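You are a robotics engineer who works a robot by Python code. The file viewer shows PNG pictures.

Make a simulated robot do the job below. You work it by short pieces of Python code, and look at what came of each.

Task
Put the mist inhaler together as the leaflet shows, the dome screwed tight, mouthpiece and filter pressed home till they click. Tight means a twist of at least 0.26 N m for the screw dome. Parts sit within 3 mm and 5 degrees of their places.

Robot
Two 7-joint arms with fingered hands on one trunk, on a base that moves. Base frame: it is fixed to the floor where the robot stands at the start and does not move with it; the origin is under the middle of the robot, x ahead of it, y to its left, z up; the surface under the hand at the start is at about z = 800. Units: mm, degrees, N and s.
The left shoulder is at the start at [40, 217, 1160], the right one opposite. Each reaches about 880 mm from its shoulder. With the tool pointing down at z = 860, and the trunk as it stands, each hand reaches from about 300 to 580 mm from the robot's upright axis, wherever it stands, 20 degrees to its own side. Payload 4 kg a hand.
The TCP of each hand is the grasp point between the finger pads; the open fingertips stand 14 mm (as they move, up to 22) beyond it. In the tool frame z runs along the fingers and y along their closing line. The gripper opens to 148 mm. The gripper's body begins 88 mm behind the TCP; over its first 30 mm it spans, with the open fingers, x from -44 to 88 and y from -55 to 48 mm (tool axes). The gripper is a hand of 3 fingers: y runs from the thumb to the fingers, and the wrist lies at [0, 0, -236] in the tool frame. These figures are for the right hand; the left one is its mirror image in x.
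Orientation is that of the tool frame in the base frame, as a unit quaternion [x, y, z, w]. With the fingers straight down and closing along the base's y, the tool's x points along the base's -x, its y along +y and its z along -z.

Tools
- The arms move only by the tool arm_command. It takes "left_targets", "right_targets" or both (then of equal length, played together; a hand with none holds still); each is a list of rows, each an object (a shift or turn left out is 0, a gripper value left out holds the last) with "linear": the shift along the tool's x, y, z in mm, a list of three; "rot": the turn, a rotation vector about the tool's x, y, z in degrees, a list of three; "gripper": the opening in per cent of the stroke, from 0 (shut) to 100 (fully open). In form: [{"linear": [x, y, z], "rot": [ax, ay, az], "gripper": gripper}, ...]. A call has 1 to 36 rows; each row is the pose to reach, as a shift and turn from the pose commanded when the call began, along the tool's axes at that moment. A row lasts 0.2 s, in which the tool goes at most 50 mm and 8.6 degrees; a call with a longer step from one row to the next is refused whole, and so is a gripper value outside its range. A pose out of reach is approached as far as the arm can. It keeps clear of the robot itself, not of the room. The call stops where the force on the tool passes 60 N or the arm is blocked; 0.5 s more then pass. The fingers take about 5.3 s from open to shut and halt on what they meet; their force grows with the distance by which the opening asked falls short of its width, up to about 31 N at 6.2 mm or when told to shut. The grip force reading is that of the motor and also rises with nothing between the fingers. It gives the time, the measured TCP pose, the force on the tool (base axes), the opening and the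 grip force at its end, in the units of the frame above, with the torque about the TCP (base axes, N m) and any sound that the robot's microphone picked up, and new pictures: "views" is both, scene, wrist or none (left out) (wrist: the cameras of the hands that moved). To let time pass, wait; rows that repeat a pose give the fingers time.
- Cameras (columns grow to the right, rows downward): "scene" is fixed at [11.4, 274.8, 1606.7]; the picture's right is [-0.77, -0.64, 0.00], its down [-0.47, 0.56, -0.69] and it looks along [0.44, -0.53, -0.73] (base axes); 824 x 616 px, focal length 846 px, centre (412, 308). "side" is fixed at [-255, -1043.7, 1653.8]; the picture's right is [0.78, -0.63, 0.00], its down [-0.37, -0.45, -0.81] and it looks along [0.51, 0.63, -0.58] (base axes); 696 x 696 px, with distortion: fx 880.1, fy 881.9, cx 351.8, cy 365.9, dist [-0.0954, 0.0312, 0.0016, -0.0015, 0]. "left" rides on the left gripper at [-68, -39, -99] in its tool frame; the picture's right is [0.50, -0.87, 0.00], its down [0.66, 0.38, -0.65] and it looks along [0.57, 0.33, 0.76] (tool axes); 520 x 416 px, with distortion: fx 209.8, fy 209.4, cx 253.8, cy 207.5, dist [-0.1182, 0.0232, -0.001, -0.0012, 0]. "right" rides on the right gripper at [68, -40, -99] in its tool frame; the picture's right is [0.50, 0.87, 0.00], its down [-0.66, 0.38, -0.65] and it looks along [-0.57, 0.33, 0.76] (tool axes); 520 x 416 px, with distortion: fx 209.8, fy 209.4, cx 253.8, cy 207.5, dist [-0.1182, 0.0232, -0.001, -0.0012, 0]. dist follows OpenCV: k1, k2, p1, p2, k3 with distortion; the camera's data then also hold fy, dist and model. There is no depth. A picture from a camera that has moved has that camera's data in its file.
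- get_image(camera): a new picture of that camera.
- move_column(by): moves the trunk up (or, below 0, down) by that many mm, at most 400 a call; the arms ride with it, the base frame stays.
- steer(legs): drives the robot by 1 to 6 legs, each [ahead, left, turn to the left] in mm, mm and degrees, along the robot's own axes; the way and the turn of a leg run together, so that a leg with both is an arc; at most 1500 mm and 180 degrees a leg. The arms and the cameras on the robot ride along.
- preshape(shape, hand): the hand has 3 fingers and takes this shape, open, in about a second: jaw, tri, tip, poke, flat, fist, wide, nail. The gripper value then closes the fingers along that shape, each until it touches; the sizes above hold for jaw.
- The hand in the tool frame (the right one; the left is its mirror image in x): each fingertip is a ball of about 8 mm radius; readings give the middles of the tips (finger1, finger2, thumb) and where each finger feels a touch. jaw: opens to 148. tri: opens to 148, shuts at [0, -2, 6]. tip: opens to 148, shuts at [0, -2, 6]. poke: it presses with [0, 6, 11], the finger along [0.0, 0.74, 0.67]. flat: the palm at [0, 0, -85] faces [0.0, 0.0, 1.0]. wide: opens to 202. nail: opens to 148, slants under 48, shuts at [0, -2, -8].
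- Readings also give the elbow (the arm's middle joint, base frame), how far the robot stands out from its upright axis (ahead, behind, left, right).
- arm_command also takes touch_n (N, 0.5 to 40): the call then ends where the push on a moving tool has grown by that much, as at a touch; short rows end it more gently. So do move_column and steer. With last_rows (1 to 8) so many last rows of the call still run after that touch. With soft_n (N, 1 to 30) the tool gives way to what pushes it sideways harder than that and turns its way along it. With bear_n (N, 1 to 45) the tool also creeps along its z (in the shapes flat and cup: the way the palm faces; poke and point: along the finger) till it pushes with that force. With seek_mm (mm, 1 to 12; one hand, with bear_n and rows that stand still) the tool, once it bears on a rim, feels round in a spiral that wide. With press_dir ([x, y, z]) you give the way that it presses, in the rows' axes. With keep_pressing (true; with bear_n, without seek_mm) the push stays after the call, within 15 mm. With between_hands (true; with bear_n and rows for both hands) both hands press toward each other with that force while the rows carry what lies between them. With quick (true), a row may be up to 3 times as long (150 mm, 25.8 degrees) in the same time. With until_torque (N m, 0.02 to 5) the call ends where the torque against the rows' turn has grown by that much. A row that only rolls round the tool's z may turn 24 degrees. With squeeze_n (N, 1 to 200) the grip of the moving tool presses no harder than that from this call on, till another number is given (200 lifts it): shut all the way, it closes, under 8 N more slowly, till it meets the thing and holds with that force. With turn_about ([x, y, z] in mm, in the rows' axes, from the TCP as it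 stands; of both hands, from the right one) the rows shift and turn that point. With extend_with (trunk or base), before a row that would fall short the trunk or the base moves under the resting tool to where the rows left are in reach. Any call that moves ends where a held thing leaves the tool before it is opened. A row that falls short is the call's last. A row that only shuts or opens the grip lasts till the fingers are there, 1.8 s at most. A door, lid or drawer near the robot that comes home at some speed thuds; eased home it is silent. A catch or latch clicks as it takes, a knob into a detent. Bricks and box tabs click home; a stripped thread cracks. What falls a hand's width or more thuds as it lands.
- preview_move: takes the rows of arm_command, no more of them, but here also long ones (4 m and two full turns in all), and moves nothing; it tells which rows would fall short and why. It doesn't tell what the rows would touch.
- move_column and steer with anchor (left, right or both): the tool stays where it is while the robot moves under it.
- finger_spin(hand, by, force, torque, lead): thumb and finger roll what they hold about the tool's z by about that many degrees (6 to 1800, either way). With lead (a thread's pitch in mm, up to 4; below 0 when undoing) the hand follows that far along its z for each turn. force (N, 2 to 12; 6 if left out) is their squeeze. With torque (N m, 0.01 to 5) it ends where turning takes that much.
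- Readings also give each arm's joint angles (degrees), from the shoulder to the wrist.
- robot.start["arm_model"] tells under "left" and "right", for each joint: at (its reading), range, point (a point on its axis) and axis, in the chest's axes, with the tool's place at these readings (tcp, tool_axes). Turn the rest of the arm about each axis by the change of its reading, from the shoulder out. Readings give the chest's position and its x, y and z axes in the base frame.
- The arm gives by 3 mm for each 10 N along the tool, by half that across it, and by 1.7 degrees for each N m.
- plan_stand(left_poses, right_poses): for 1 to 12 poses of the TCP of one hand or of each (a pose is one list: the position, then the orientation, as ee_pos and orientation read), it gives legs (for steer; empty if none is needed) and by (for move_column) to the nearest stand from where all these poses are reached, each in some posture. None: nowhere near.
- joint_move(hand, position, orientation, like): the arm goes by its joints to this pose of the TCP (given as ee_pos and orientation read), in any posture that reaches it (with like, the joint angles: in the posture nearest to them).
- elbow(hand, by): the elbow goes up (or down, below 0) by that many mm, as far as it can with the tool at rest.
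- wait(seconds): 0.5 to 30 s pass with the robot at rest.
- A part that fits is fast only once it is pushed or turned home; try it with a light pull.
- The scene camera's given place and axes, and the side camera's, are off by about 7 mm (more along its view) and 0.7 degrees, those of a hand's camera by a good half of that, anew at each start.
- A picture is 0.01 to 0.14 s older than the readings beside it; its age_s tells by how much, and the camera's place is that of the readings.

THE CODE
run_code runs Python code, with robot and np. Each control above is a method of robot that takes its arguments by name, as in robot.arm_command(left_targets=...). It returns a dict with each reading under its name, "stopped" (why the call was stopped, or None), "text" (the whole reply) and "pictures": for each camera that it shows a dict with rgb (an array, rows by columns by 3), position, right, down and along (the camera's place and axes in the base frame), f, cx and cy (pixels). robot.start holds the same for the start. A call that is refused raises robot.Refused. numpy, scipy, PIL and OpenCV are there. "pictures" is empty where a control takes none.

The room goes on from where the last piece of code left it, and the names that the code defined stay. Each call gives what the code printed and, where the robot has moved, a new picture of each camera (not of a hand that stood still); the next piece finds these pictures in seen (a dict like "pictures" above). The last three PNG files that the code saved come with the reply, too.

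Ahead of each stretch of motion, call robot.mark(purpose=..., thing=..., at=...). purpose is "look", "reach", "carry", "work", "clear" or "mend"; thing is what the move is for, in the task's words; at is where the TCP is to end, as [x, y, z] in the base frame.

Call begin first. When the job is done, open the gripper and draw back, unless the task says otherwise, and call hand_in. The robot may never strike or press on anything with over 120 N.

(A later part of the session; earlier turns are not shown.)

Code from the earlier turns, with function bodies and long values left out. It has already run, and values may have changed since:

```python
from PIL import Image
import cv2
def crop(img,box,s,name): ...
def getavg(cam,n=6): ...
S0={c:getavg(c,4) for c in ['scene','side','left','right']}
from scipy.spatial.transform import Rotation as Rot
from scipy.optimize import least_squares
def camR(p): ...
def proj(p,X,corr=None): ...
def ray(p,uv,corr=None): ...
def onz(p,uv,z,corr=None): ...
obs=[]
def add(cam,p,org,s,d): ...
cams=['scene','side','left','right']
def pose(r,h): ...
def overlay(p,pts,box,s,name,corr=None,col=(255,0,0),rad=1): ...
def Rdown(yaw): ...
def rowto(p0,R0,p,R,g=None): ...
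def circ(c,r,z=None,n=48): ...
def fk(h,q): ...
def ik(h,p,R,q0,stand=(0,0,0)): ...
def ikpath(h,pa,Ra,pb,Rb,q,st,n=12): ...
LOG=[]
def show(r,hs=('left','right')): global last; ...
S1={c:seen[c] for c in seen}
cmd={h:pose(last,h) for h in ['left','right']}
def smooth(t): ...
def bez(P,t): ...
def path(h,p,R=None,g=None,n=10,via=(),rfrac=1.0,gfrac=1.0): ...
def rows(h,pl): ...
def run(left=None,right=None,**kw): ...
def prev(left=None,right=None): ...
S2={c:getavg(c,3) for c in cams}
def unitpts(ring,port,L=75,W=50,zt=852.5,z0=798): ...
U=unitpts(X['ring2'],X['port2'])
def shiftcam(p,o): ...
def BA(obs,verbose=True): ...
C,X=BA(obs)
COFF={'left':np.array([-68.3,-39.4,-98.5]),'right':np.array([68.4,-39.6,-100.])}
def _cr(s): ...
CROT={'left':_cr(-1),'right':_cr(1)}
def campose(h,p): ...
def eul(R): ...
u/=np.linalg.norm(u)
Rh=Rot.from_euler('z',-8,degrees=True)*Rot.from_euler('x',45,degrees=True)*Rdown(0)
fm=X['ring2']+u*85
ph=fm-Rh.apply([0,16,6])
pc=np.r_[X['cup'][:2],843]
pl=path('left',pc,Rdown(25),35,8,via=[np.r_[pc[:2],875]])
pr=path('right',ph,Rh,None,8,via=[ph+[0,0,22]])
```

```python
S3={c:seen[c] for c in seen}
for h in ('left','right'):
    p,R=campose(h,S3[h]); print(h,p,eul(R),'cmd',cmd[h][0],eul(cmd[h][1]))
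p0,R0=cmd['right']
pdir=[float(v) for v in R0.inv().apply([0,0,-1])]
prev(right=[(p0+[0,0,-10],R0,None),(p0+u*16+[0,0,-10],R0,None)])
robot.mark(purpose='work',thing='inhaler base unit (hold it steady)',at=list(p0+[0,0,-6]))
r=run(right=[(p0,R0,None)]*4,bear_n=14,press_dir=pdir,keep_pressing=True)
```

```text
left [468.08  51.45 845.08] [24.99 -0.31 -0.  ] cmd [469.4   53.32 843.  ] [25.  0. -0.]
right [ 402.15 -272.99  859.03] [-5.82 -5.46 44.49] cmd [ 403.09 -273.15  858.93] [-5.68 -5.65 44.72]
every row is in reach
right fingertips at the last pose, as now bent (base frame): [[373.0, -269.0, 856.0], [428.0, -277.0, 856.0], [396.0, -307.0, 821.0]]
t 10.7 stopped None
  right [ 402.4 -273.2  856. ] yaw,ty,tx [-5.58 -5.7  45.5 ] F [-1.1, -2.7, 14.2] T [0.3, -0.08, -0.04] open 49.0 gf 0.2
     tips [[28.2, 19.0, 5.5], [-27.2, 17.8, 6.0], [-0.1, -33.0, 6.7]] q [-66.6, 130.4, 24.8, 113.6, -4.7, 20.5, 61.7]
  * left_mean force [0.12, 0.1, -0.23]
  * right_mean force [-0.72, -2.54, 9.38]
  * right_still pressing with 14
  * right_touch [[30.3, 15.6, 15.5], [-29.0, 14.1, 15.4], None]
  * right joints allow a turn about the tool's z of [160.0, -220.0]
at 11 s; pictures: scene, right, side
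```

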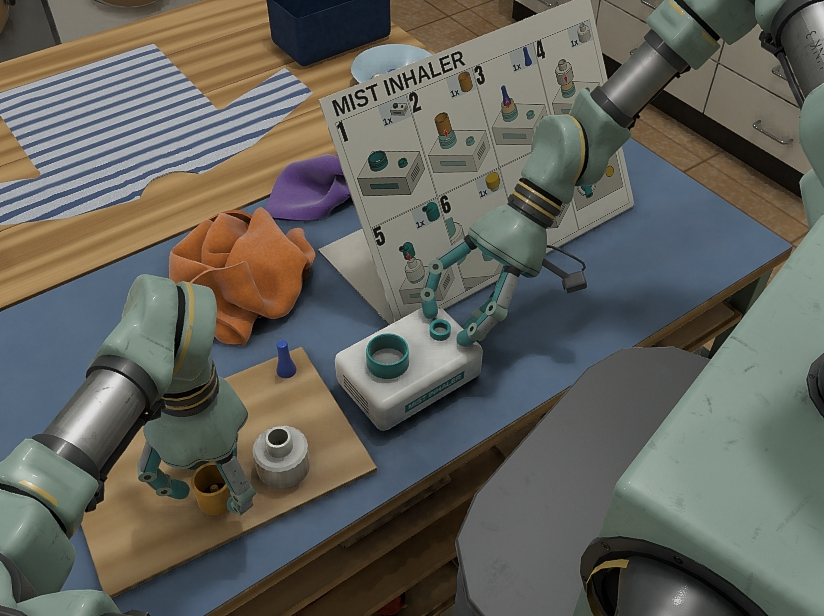

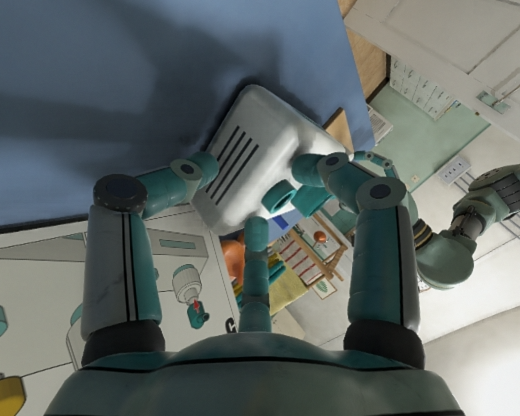

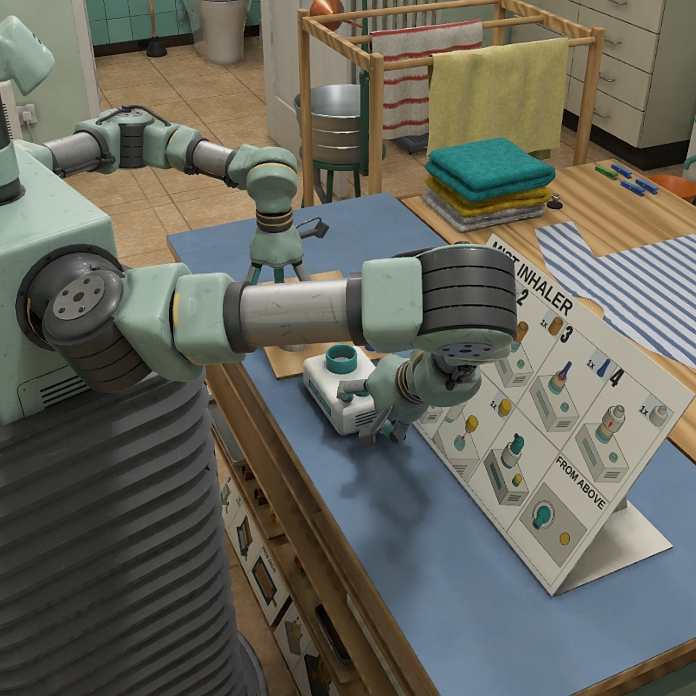

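```python
p0,R0=cmd['right']
robot.mark(purpose='mend',thing='inhaler base unit',at=list(p0+u*14))
r=run(right=path('right',p0+u*14,n=7),bear_n=14,press_dir=pdir,keep_pressing=True)
p=robot.get_image(camera='scene')['pictures']['scene']
crop(p['rgb'],(320,290,500,445),7,'a.png')
```

```text
t 12.8 stopped None
  right [ 400.6 -282.5  856.5] yaw,ty,tx [-5.42 -5.76 45.61] F [1.5, 4.7, 15.6] T [0.31, -0.07, -0.01] open 49.7 gf 0.0
     tips [[28.6, 17.3, 5.5], [-30.0, 18.7, 6.6], [-0.1, -33.0, 6.7]] q [-65.7, 129.0, 23.7, 113.3, -5.7, 22.2, 60.5]
  * right_still pressing with 14
  * right_touch [[31.1, 13.2, 14.6], [-33.4, 13.9, 15.6], None]
  * right joints allow a turn about the tool's z of [160.0, -230.0]
at 13 s; pictures: scene, right, side, a.png
```

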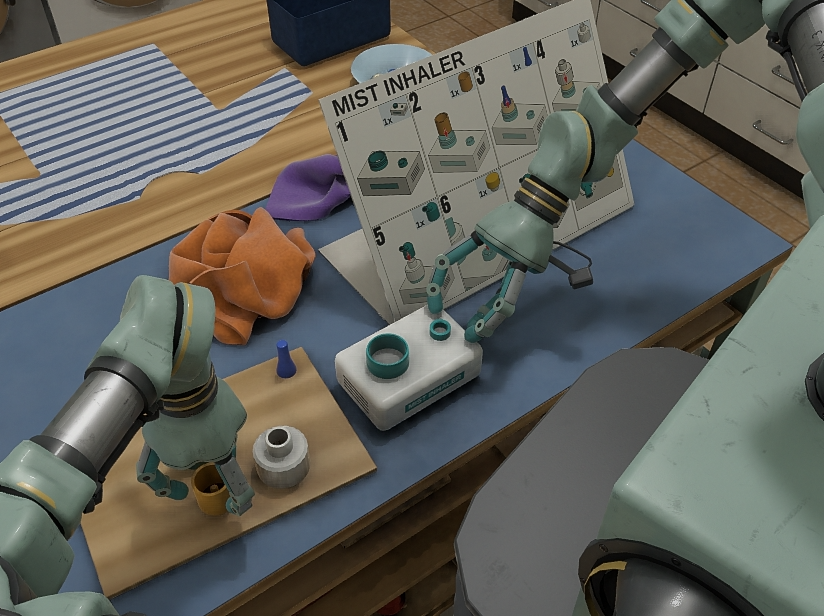

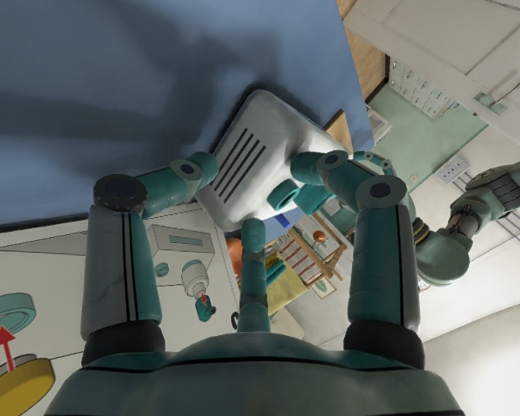

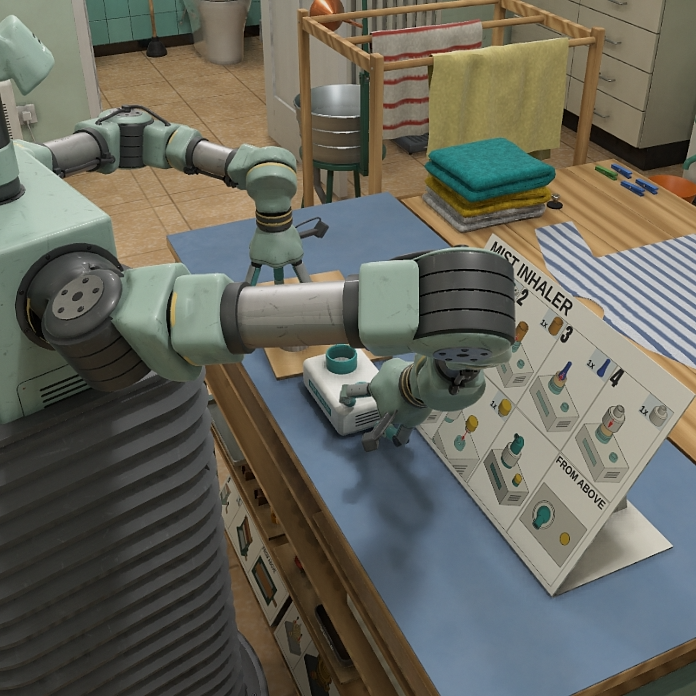

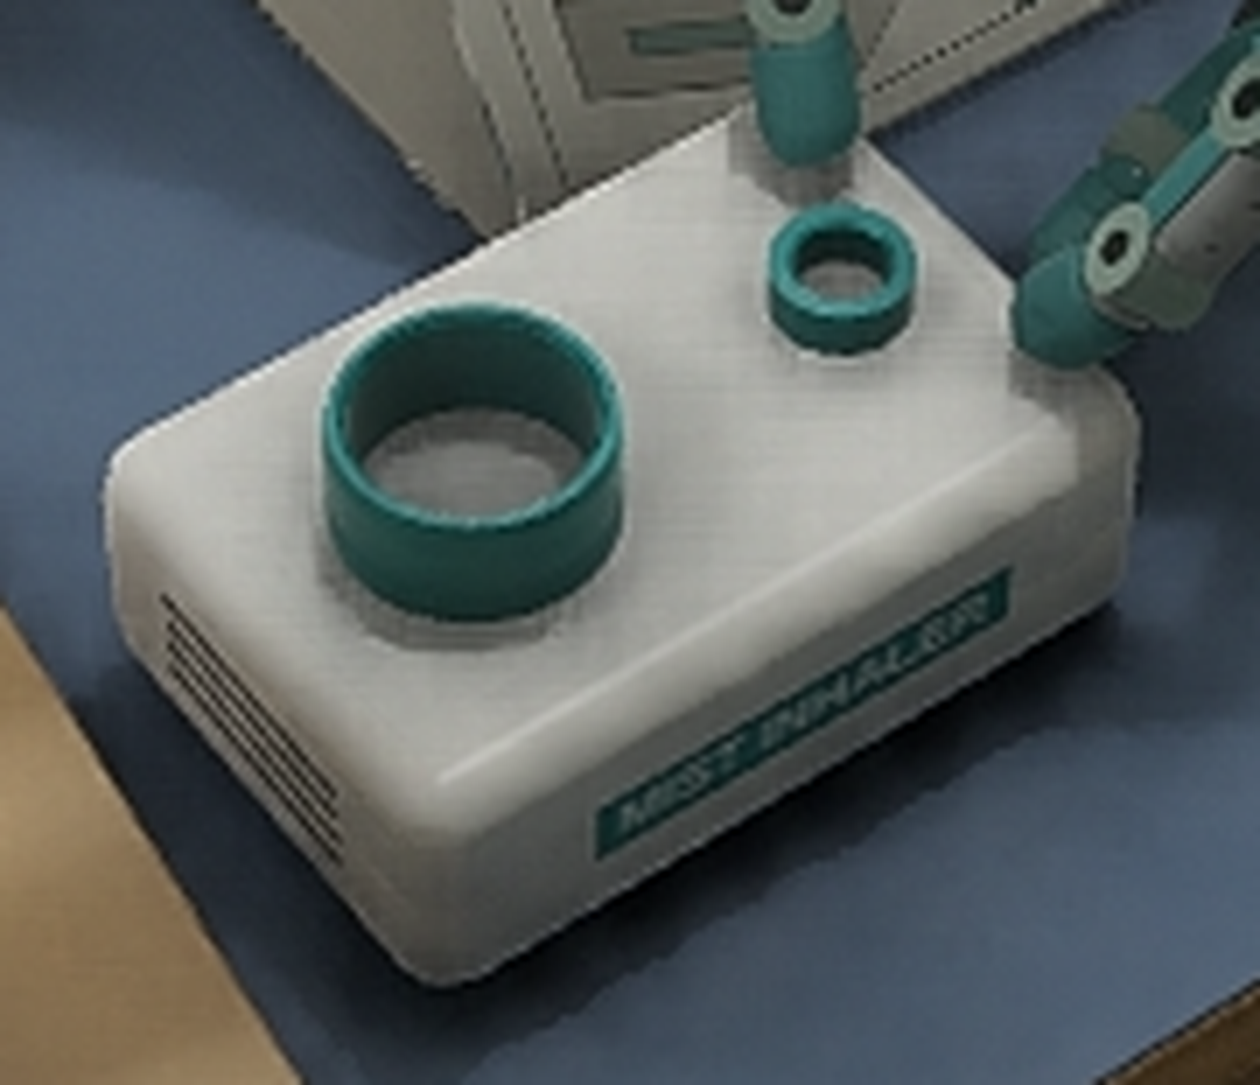

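```python
p0,R0=cmd['right']
robot.mark(purpose='mend',thing='inhaler base unit (hold it steady)',at=list(p0-u*6))
r=run(right=path('right',p0-u*8,n=4),bear_n=14,press_dir=pdir,keep_pressing=True)
def sync(h='left'):
    p=robot.get_image(camera=h)['pictures'][h]; cmd[h]=campose(h,p); print('sync',h,cmd[h][0],eul(cmd[h][1])); return p
sync()
pc=np.r_[X['cup'][:2],843]
robot.mark(purpose='reach',thing='medicine cup',at=list(pc))
r=run(left=[(pc,Rdown(25),32),(pc,Rdown(25),0),(pc,Rdown(25),0)],squeeze_n=12)
p=robot.get_image(camera='left')['pictures']['left']; print(campose('left',p)[0])
crop(p['rgb'],(180,110,330,260),7,'a.png')
```

```text
t 14.3 stopped None
  right [ 402.2 -278.4  858.7] yaw,ty,tx [-5.57 -5.7  45.61] F [-0.3, -3.2, 19.8] T [0.32, 0.1, 0.01] open 48.5 gf 0.1
     tips [[29.8, 13.7, 6.2], [-27.4, 13.3, 5.0], [-0.1, -33.0, 6.7]] q [-65.5, 129.8, 23.9, 113.4, -5.1, 21.9, 61.2]
  * right_still pressing with 14
  * right_touch [[32.0, 9.3, 14.6], [-29.1, 8.8, 13.7], None]
  * right joints allow a turn about the tool's z of [160.0, -230.0]
sync left [468.53  51.44 844.96] [24.99 -0.39 -0.01]
t 16.4 stopped None
  left [470.1  54.5 843.3] yaw,ty,tx [24.96  0.41  0.26] F [-0.5, -0.6, 0.0] T [0.0, 0.0, 0.01] open 36.4 gf 9.8
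     tips [[-21.6, 13.3, 4.9], [20.5, 12.4, 5.0], [0.2, -24.9, 4.5]] q [80.0, 32.8, -89.8, 100.2, -132.0, 104.8, -30.2]
  * left_mean force [0.22, -0.02, -0.1]
  * left_touch [[-16.7, 10.6, 4.9], [16.3, 9.0, 5.2], [0.1, -18.7, 5.0]]
  * right_mean force [-1.2, -2.53, 12.34]
  * right_still pressing with 14
  * right_touch [[28.1, 11.0, 15.0], [-28.0, 12.3, 14.4], None]
  * left joints allow a turn about the tool's z of [150.0, -220.0]
[469.41  53.97 843.63]
at 16 s; pictures: scene, right, left, side, a.png
```

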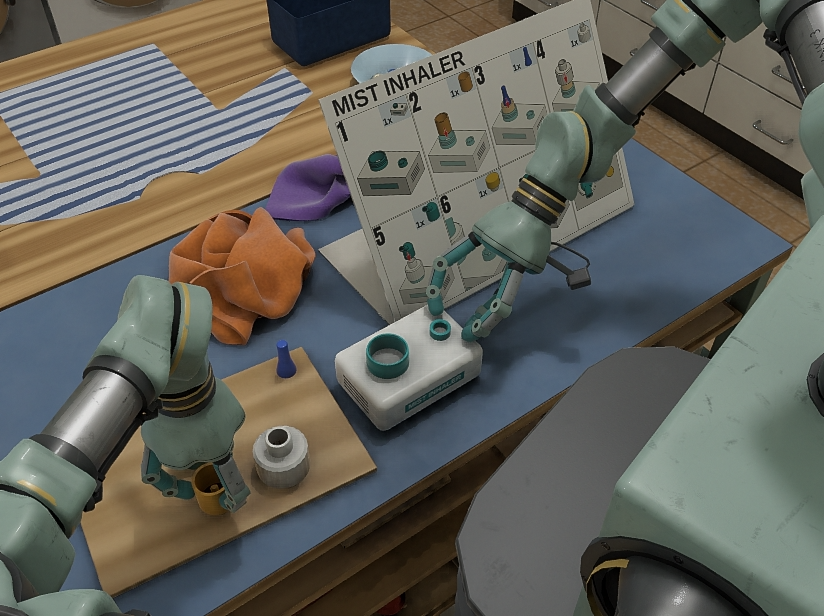

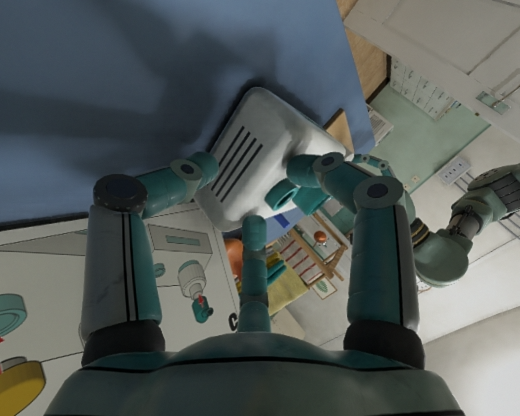

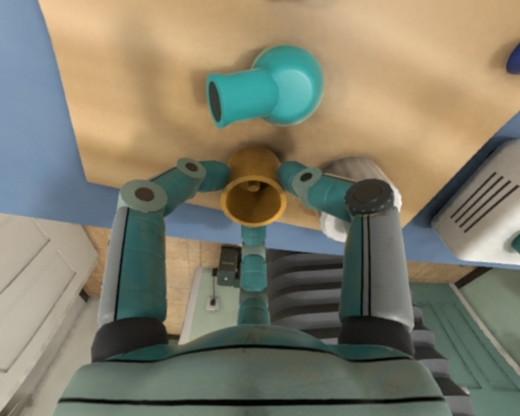

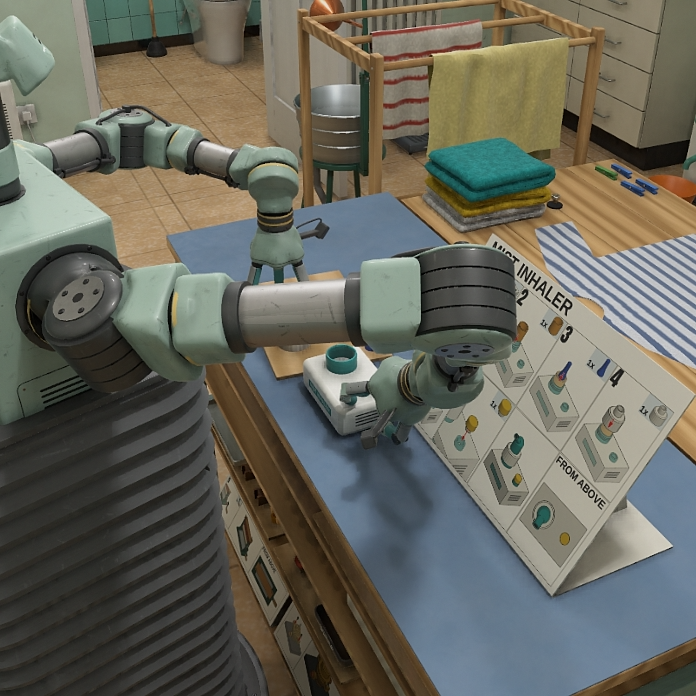

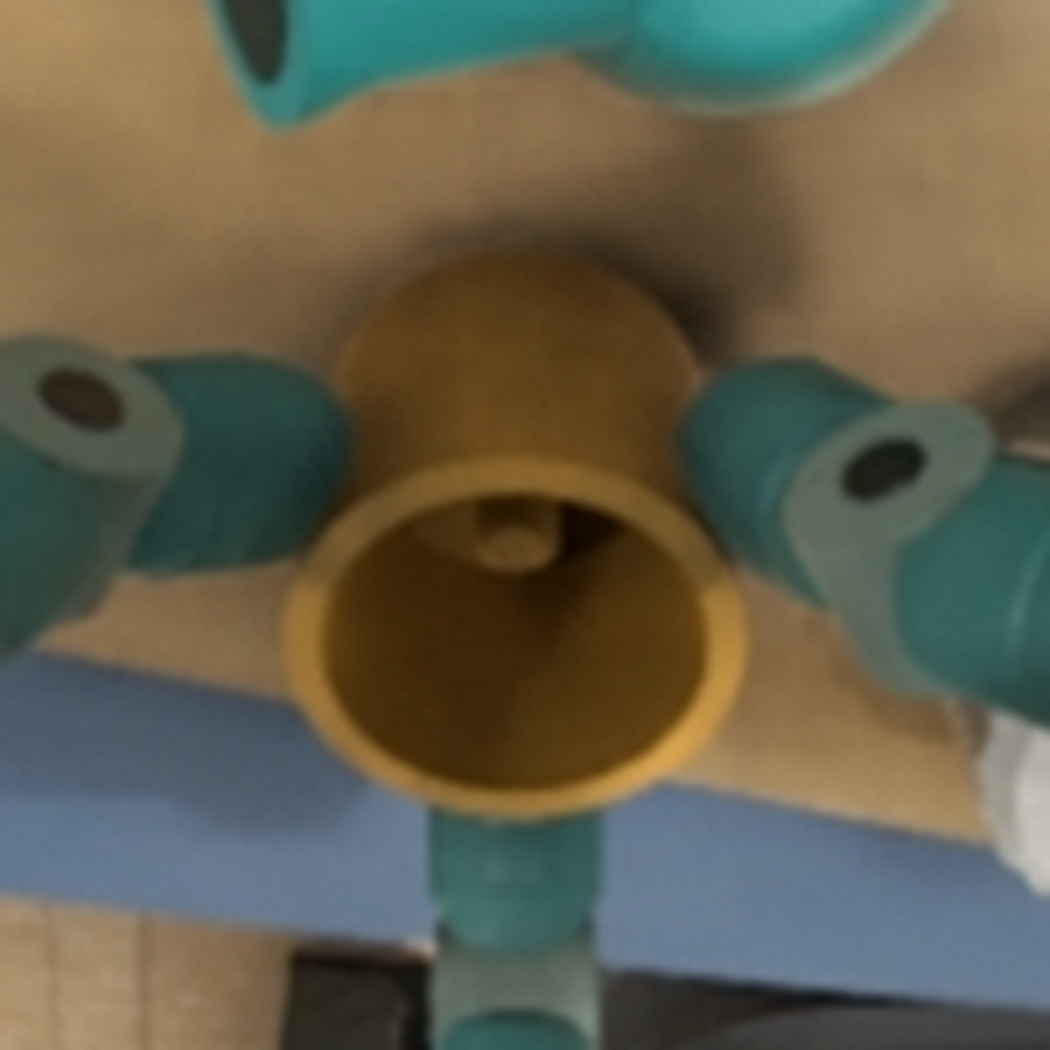

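```python
Pcup0=p
sync()
p0=cmd['left'][0]; pt=np.r_[X['ring2'][:2],925]
pl=path('left',pt,Rdown(25),None,15,via=[p0+[0,0,110],p0+[0,0,110],pt+[0,0,45]])
robot.mark(purpose='carry',thing='medicine cup',at=list(pt))
if prev(pl): r=run(pl)
A={c:getavg(c,3) for c in cams}; sync()
crop(A['left']['rgb'],(180,100,330,250),7,'a.png')
crop(A['side']['rgb'],(290,290,400,400),8,'b.png')
crop(A['scene']['rgb'],(330,270,450,400),8,'c.png')
```

```text
sync left [469.41  53.97 843.63] [24.93  0.37  0.13]
every row is in reach
left fingertips at the last pose, as now bent (base frame): [[442.0, -154.0, 919.0], [403.0, -173.0, 919.0], [438.0, -197.0, 919.0]]
t 20.1 stopped None
  left [ 427.2 -174.   924.7] yaw,ty,tx [25.54  0.09 -0.14] F [0.2, 0.0, 0.0] T [-0.04, 0.03, 0.01] open 36.6 gf 11.8
     tips [[-22.2, 13.1, 5.3], [20.9, 13.2, 4.6], [0.2, -24.9, 4.5]] q [88.0, 1.1, -86.6, 88.8, -129.8, 113.9, -14.4]
  * left_touch [[-17.2, 9.9, 4.5], [15.4, 10.0, 5.8], [0.4, -19.0, 5.3]]
  * right_still pressing with 14
  * right_touch [[30.9, 13.1, 14.7], [-31.6, 12.9, 15.2], None]
  * left joints allow a turn about the tool's z of [160.0, -210.0]
sync left [ 426.63 -173.54  923.57] [25.44 -0.02 -0.1 ]
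at 20 s; pictures: scene, left, side, a.png, b.png, c.png
```

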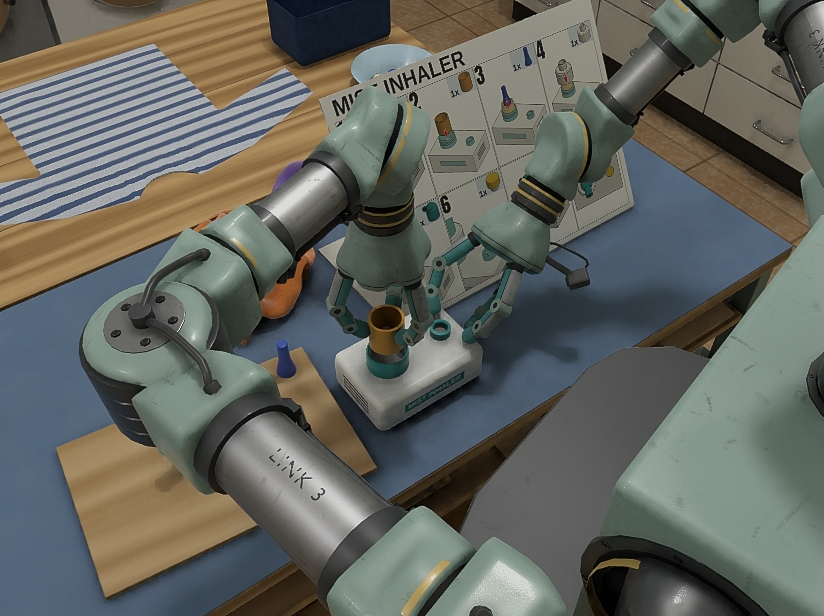

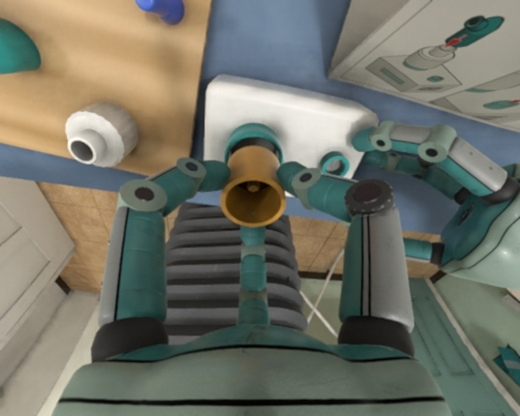

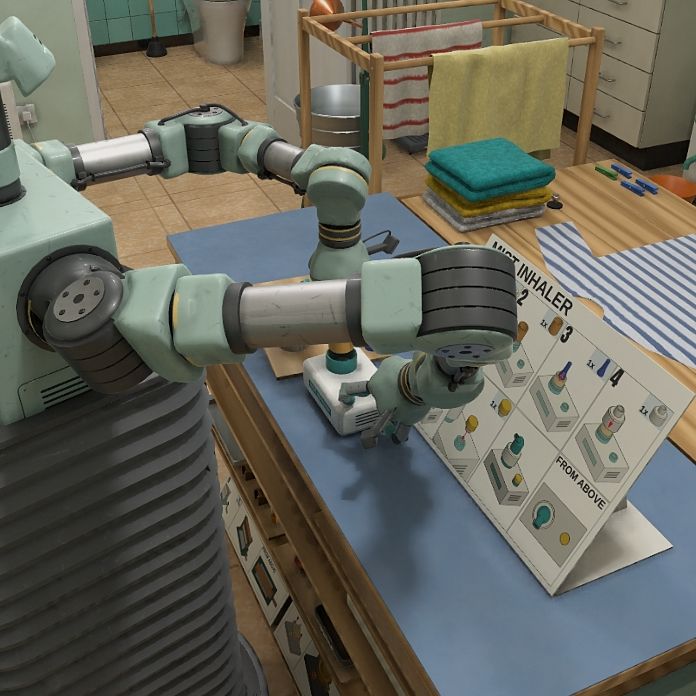

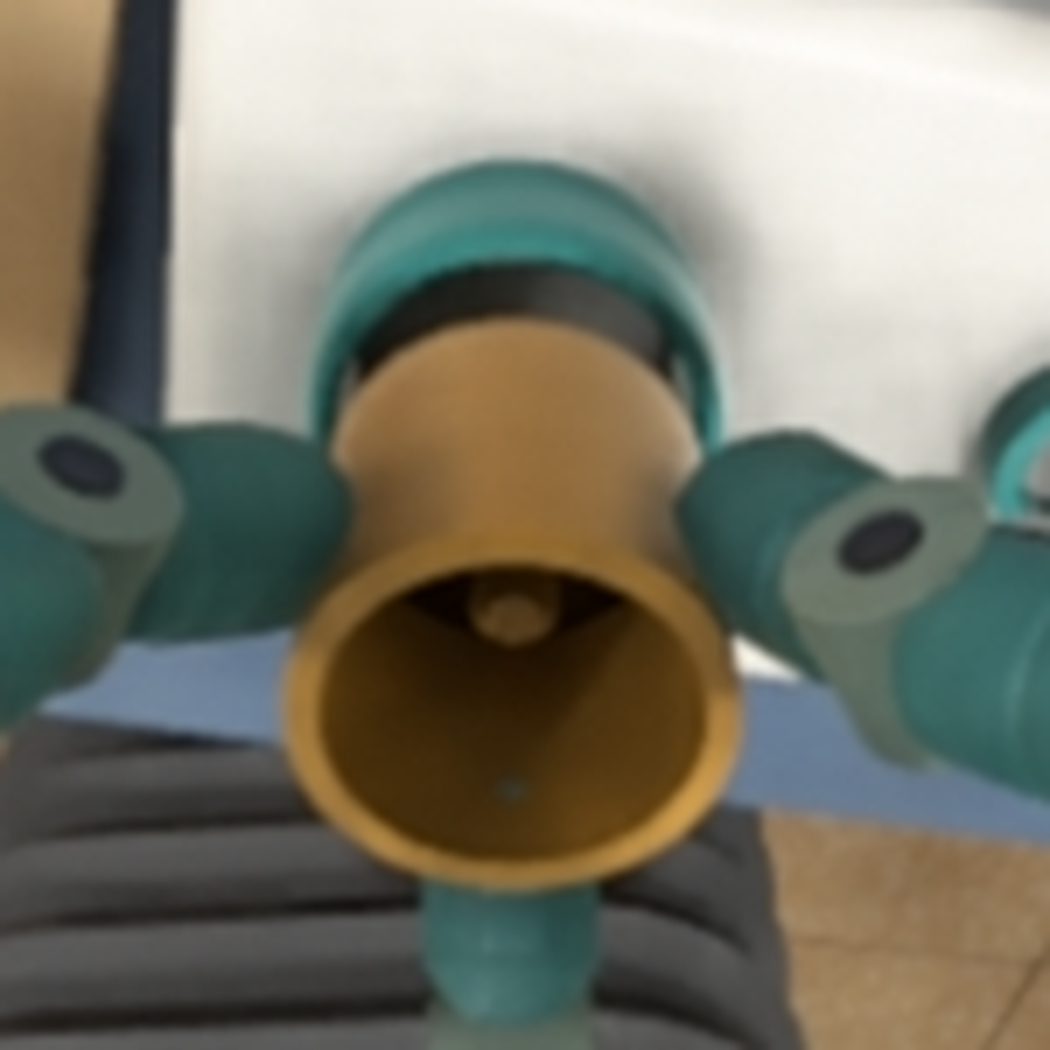

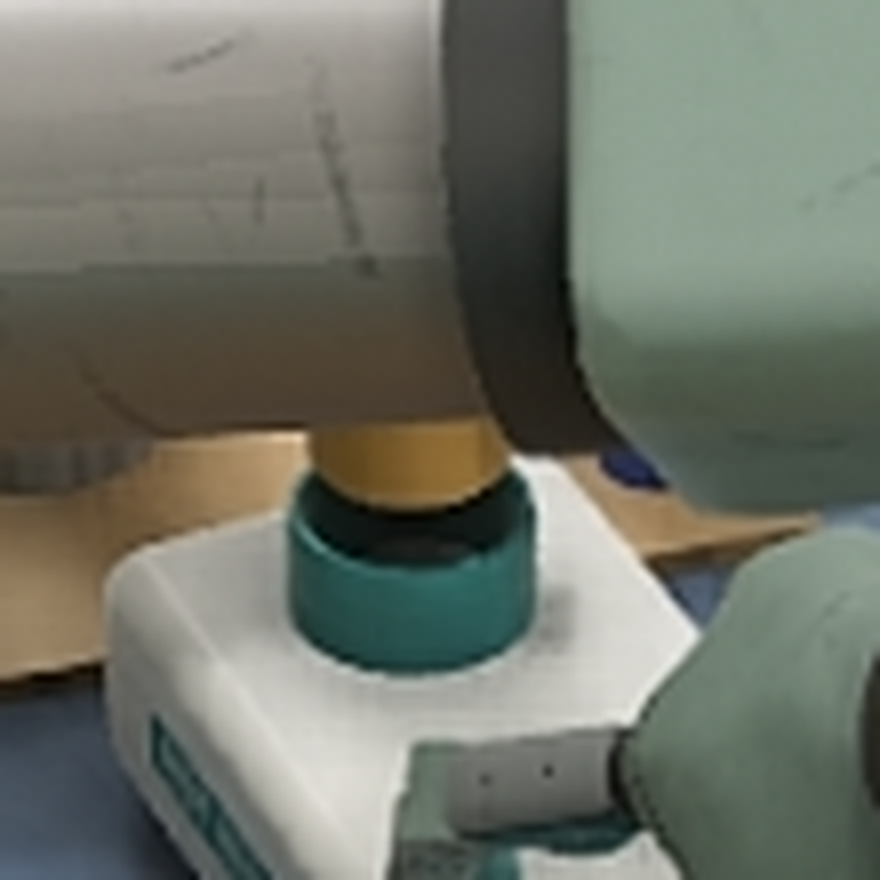

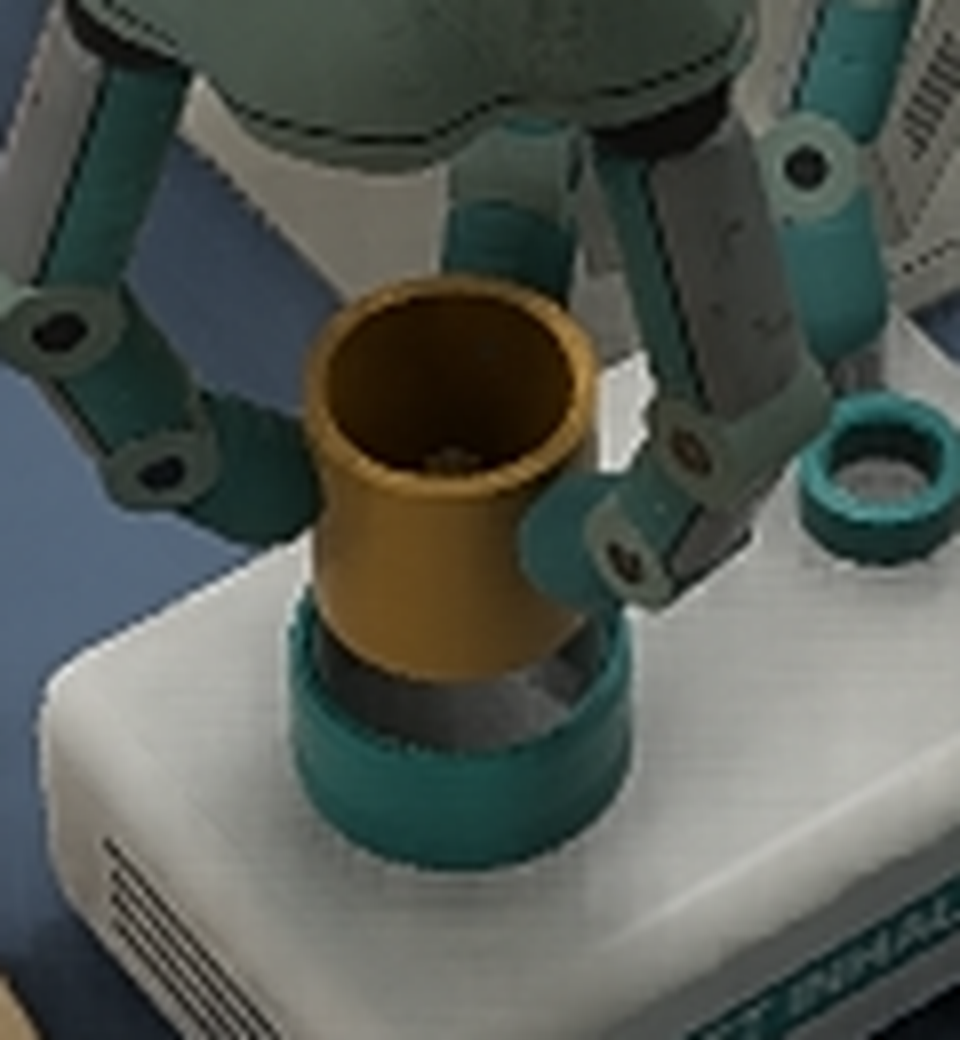

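```python
from scipy.ndimage import map_coordinates, gaussian_filter
def fitc(P,feats,c0,tilt=False,zsig=None,name=None,rng=3.0,s=7,half=55):
    # feats: (cam, radius, dz, a0, a1): arcs in degrees from the side facing that camera
    c0=np.array(c0,float); x=np.r_[c0,0,0]
    loc=[]
    for cam,rad,dz,a0,a1 in feats:
        d=P[cam]['position']-c0; az=np.arctan2(d[1],d[0]); a=az+np.radians(np.linspace(a0,a1,max(5,int(abs(a1-a0)/5))))
        loc.append((cam,np.c_[rad*np.cos(a),rad*np.sin(a),np.full(len(a),dz)],np.c_[-np.sin(a),np.cos(a),0*a]))
    ims={c:P[c]['rgb'].astype(float) for c in {f[0] for f in feats}}
    W=lambda x,L: Rot.from_rotvec(np.radians([x[3],x[4],0])).apply(L)+x[:3]
    for it in range(4):
        M=[]
        for cam,L,Tn in loc:
            cc=C[cam.split('_')[0]]
            uv=proj(P[cam],W(x,L),cc); t=proj(P[cam],W(x,L+0.1*Tn),cc)-uv; t/=np.linalg.norm(t,axis=1)[:,None]; n=np.c_[t[:,1],-t[:,0]]
            k=np.arange(-1,1.001,0.04)*(rng if it<2 else 1.5)
            def samp(o):
                q=uv[:,None,:]+n[:,None,:]*(k+o)[None,:,None]-0.5
                return np.stack([map_coordinates(ims[cam][...,ch],[q[...,1],q[...,0]],order=1) for ch in range(3)],-1)
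            g=np.linalg.norm(samp(0.7)-samp(-0.7),axis=-1); j=g.argmax(1); gm=g.max(1)
            w=np.clip(g-0.8*gm[:,None],0,None)*(np.abs(k[None,:]-k[j][:,None])<1); kk=(w*k).sum(1)/(w.sum(1)+1e-9)
            ok=(gm>12)&(j>0)&(j<len(k)-1)
            M.append((cam,L[ok],(uv+n*kk[:,None])[ok],n[ok]))
        def res(x):
            r=[((proj(P[c],W(x,L),C[c.split('_')[0]])-e)*n).sum(1) for c,L,e,n in M if len(L)]
            r.append(x[3:]*(0.02 if tilt else 100))
            if zsig: r+= [np.full(200,(x[2]-c0[2])/zsig*0.1)]
            return np.concatenate(r)
        x=least_squares(res,x,loss='soft_l1',f_scale=0.3).x
    print('fit',x,[ (c,len(L),round(float(np.median(((proj(P[c],W(x,L),C[c.split('_')[0]])-e)*n).sum(1))),2)) for c,L,e,n in M if len(L)])
    if name:
        out=[]
        for c in sorted(ims):
            cc=C[c.split('_')[0]]
            pts=np.vstack([W(x,L) for c2,L,_ in loc if c2==c]); uv=proj(P[c],pts,cc); m=((uv.max(0)+uv.min(0))/2).round().astype(int)
            hh=half if c.startswith(('left','right')) else 33; ss=int(660/(2*hh))
            out.append(cv2.resize(overlay(P[c],pts,(m[0]-hh,m[1]-hh,m[0]+hh,m[1]+hh),ss,None,cc,rad=1),(660,660)))
        Image.fromarray(np.hstack(out)).save(name)
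    return x
xr=fitc(A,[('left',24,-22,-60,60),('left',21,0,-55,55),('side',24,-22,-85,85),('scene',24,-22,-85,85)],X['ring2'],name='a.png')
xc=fitc(A,[('left',20,0,-65,65),('side',20,0,-80,80),('scene',20,0,-80,45),('left',17,40,-180,180),('left',20,40,90,270),('scene',17,40,-180,180)],cmd['left'][0]-[0,0,41],tilt=True,name='b.png')
print(xr-xc)
```

```text
fit [ 425.9 -175.3  872.3    0.    -0. ] [('left', 24, 0.18), ('left', 17, -0.31), ('side', 34, 0.06), ('scene', 34, -0.01)]
fit [ 426.27 -175.11  886.22   -0.19   -0.38] [('left', 26, -0.42), ('side', 31, -0.04), ('scene', 23, -0.7), ('left', 72, -0.45), ('left', 36, -0.09), ('scene', 72, -0.19)]
[ -0.37  -0.19 -13.92   0.19   0.38]
at 20 s; pictures: a.png, b.png
```

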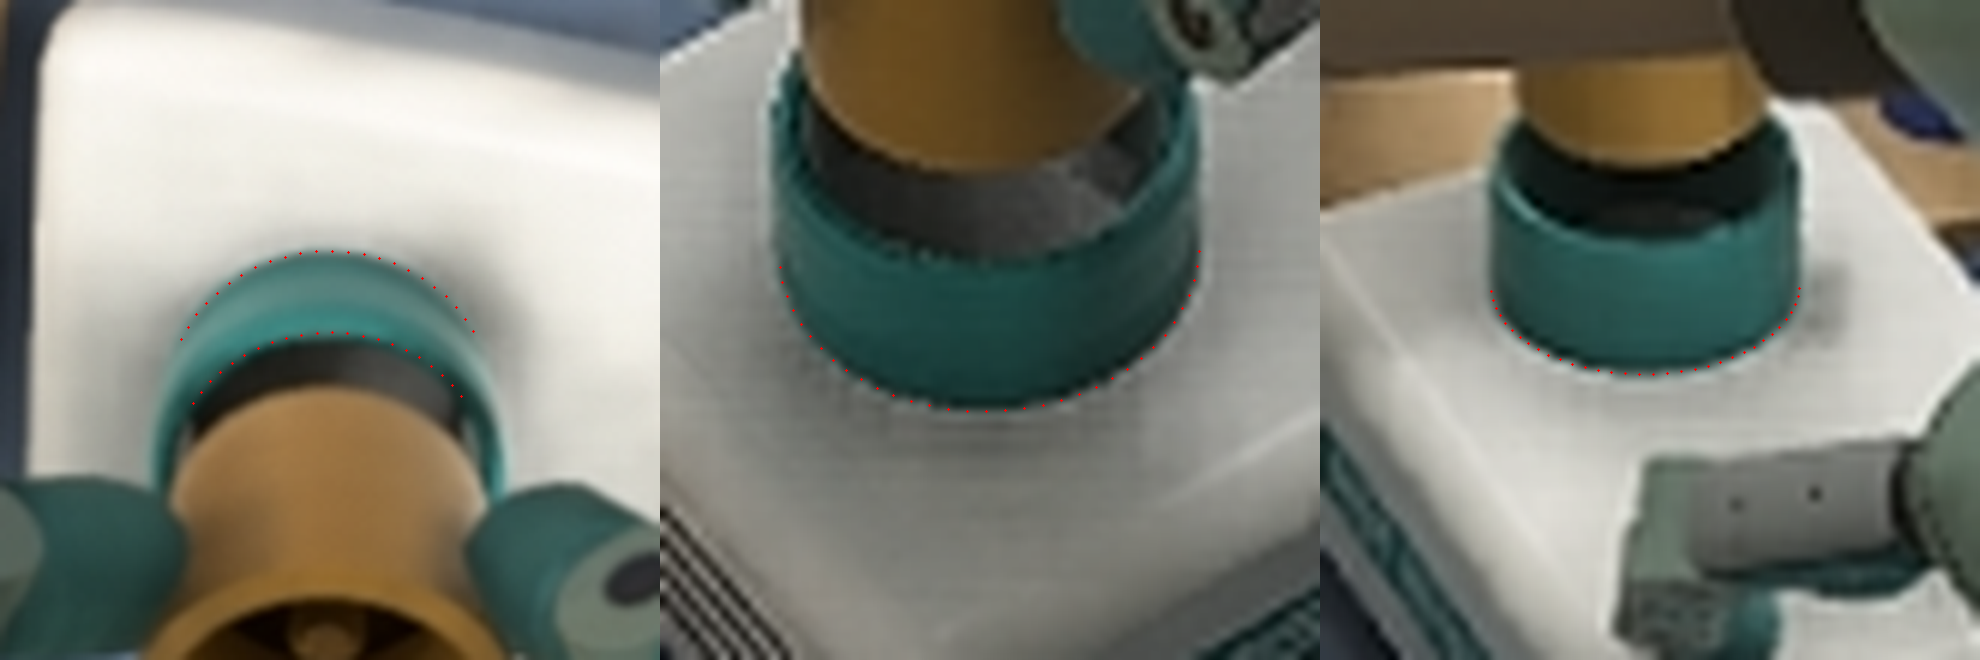

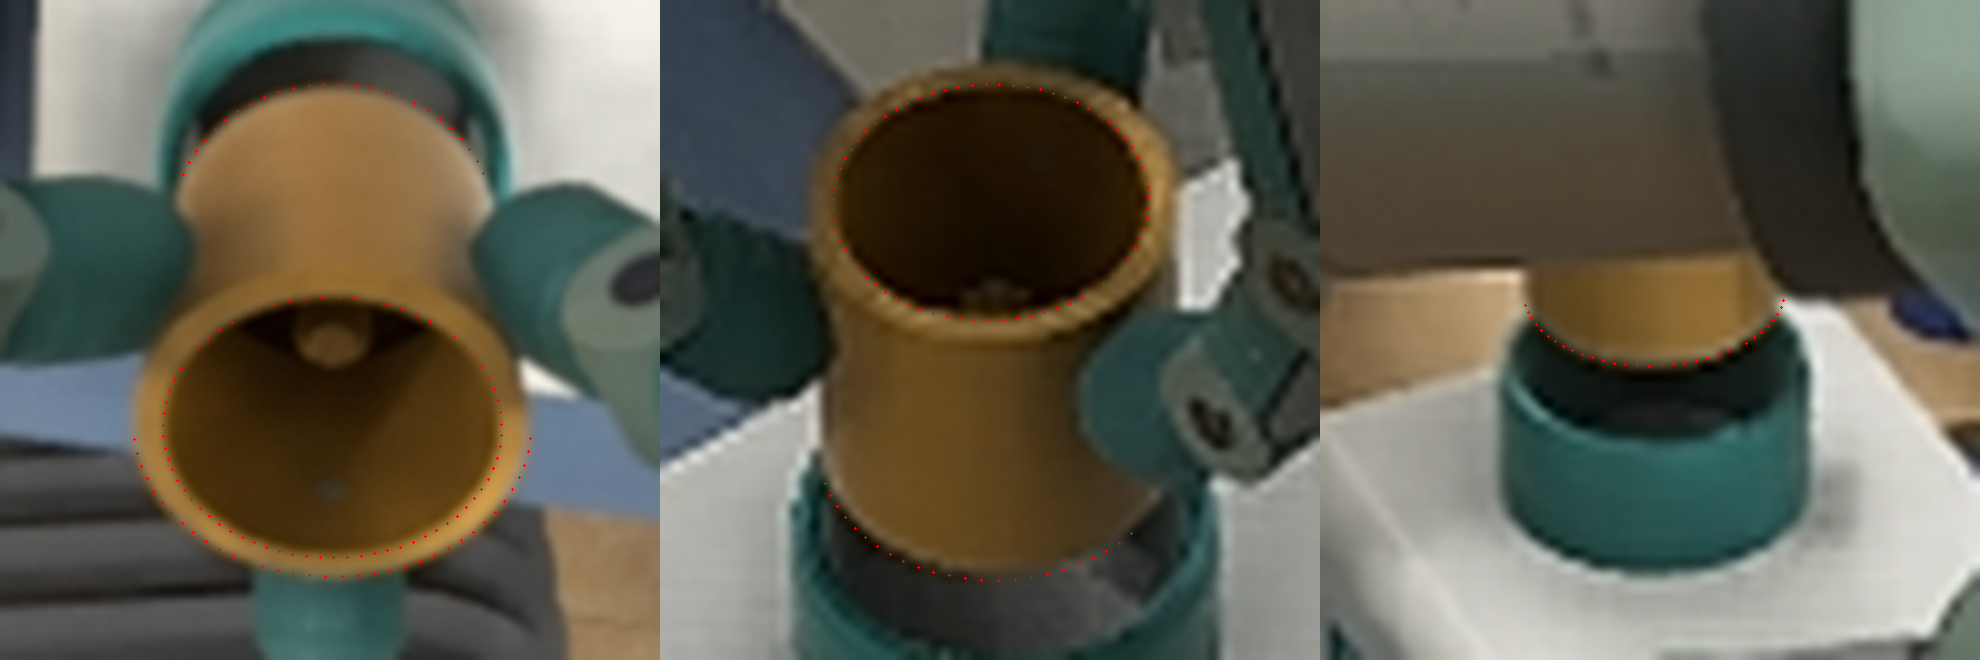

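```python
p0,R0=cmd['left']; d=np.r_[(xr-xc)[:2],0]
pl=[(p0+d*min(1,z/8)-[0,0,z],R0,None) for z in [4,8,11,14,17,21,25,29,32,34,36,38]]
robot.mark(purpose='carry',thing='medicine cup',at=list(p0+d-[0,0,35]))
r=run(pl,touch_n=4)
A={c:getavg(c,2) for c in cams}; sync()
crop(A['scene']['rgb'],(330,270,450,400),7,'c.png')
```

```text
t 22.1 stopped stopped in row 8 (left hand): the force on the tool changed by as much as was asked; the commanded pose now lies on the row's line, as far along as the tool got
  left [ 426.6 -174.8  906.1] yaw,ty,tx [25.43  0.06 -0.25] F [1.2, 0.7, -0.5] T [0.02, 0.0, -0.01] open 36.6 gf 11.7
     tips [[-21.0, 11.6, 5.3], [20.3, 12.8, 5.2], [0.2, -24.9, 4.5]] q [86.2, 1.0, -87.7, 88.5, -130.7, 112.3, -13.6]
  * left_touch [[-16.2, 10.1, 4.7], [17.5, 9.1, 4.5], [0.3, -18.6, 5.3]]
  * right_still pressing with 14
  * right_touch [[31.7, 11.5, 14.6], [-31.0, 12.2, 14.8], None]
  * left joints allow a turn about the tool's z of [160.0, -200.0]
  * stopped in row 8 (left hand) the force on the tool changed by as much as was asked; the commanded pose now lies on the row's line, as far along as the tool got
sync left [ 427.02 -175.5   906.21] [25.37 -0.13 -0.19]
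at 22 s; pictures: scene, left, side, c.png
```

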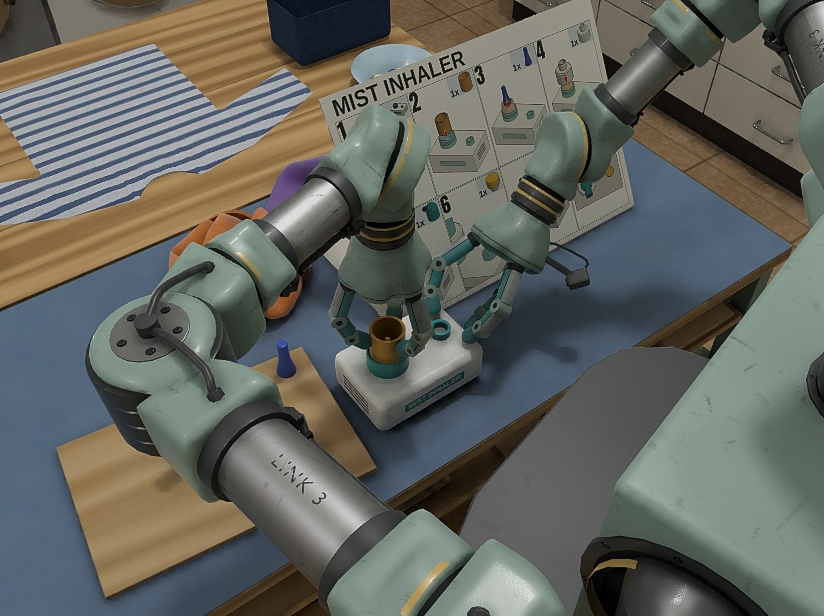

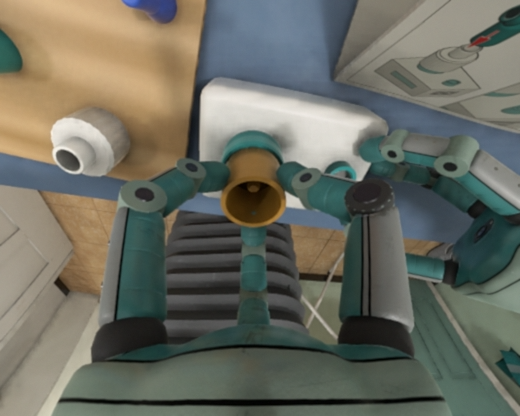

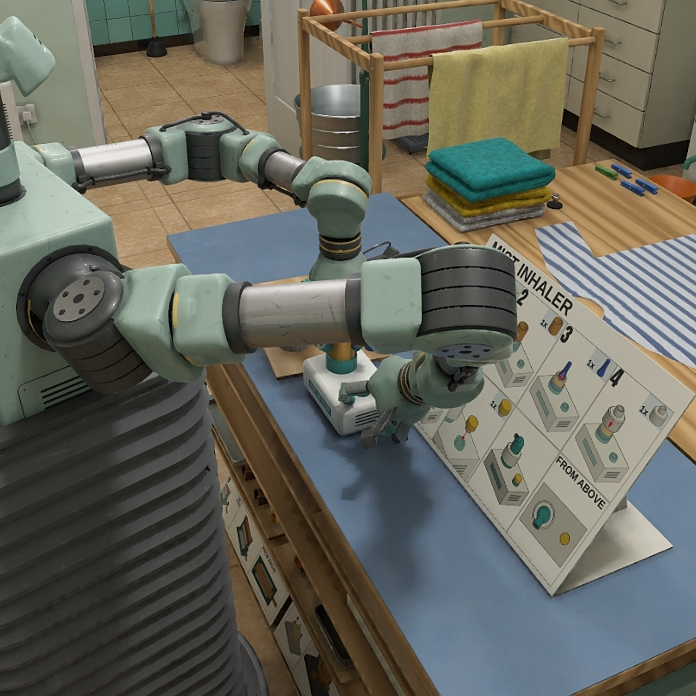

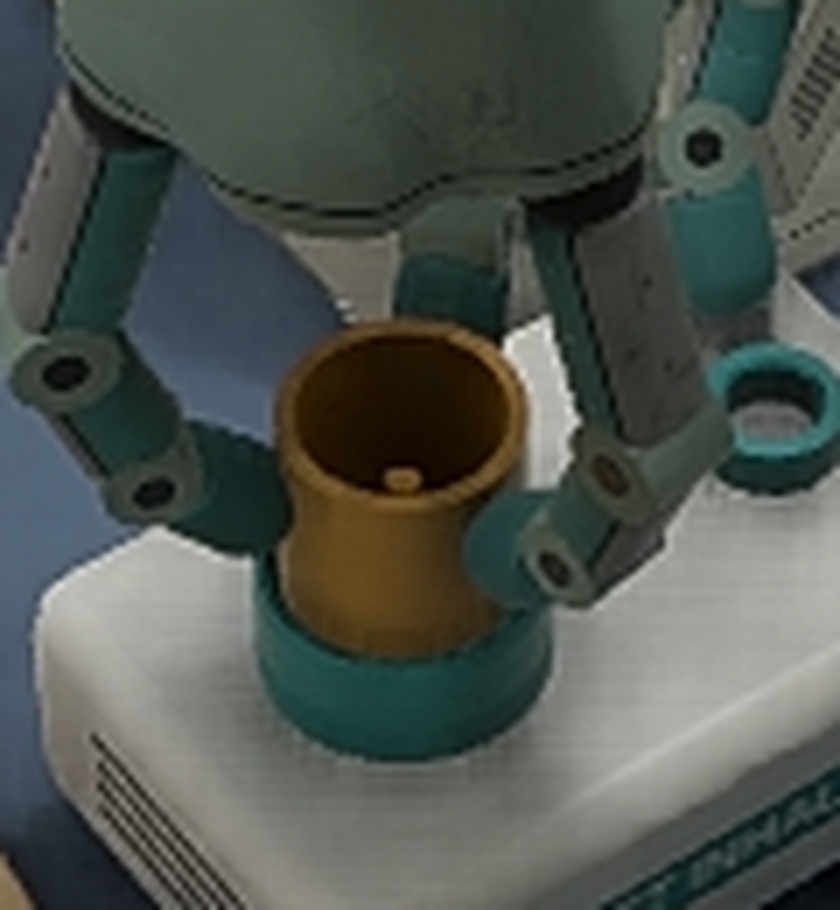

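```python
xc=fitc(A,[('left',17,40,-180,180),('left',20,40,90,270),('scene',17,40,-180,180)],cmd['left'][0]-[0,0,38])
p0,R0=cmd['left']; d=np.r_[(xr-xc)[:2],0]*0.6; print(d)
pl=[(p0+d*min(1,z/5)-[0,0,z],R0,None) for z in [3,6,9,12,15,17,19,20.5,22]]
r=run(pl,touch_n=6)
A={c:getavg(c,2) for c in cams}; sync()
xc=fitc(A,[('left',17,40,-180,180),('left',20,40,90,270),('scene',17,40,-180,180)],cmd['left'][0]-[0,0,38],name='a.png')
```

```text
fit [ 425.25 -176.78  867.49   -0.     -0.  ] [('left', 72, -0.2), ('left', 35, 0.17), ('scene', 61, 0.06)]
[0.39 0.89 0.  ]
t 24.2 stopped stopped in row 8 (left hand): the force on the tool changed by as much as was asked; the commanded pose now lies on the row's line, as far along as the tool got
  left [ 427.7 -173.1  892.2] yaw,ty,tx [25.54  0.11 -0.03] F [-0.1, 0.0, 0.8] T [0.03, -0.02, 0.01] open 36.6 gf 12.2
     tips [[-21.0, 11.6, 5.3], [20.3, 12.8, 5.2], [0.2, -24.9, 4.5]] q [85.0, 1.0, -88.6, 88.3, -131.3, 111.0, -13.2]
  * left_touch [[-17.1, 9.7, 5.6], [16.6, 9.1, 4.6], [-0.1, -19.7, 4.4]]
  * right_still pressing with 14
  * right_touch [[31.2, 12.4, 14.7], [-29.8, 11.7, 15.3], None]
  * left joints allow a turn about the tool's z of [170.0, -200.0]
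  * stopped in row 8 (left hand) the force on the tool changed by as much as was asked; the commanded pose now lies on the row's line, as far along as the tool got
sync left [ 426.5  -174.84  892.99] [25.43 -0.   -0.11]
fit [ 425.29 -176.57  854.66   -0.     -0.  ] [('left', 72, -0.19), ('left', 34, 0.09), ('scene', 66, 0.42)]
at 24 s; pictures: scene, left, side, a.png
```

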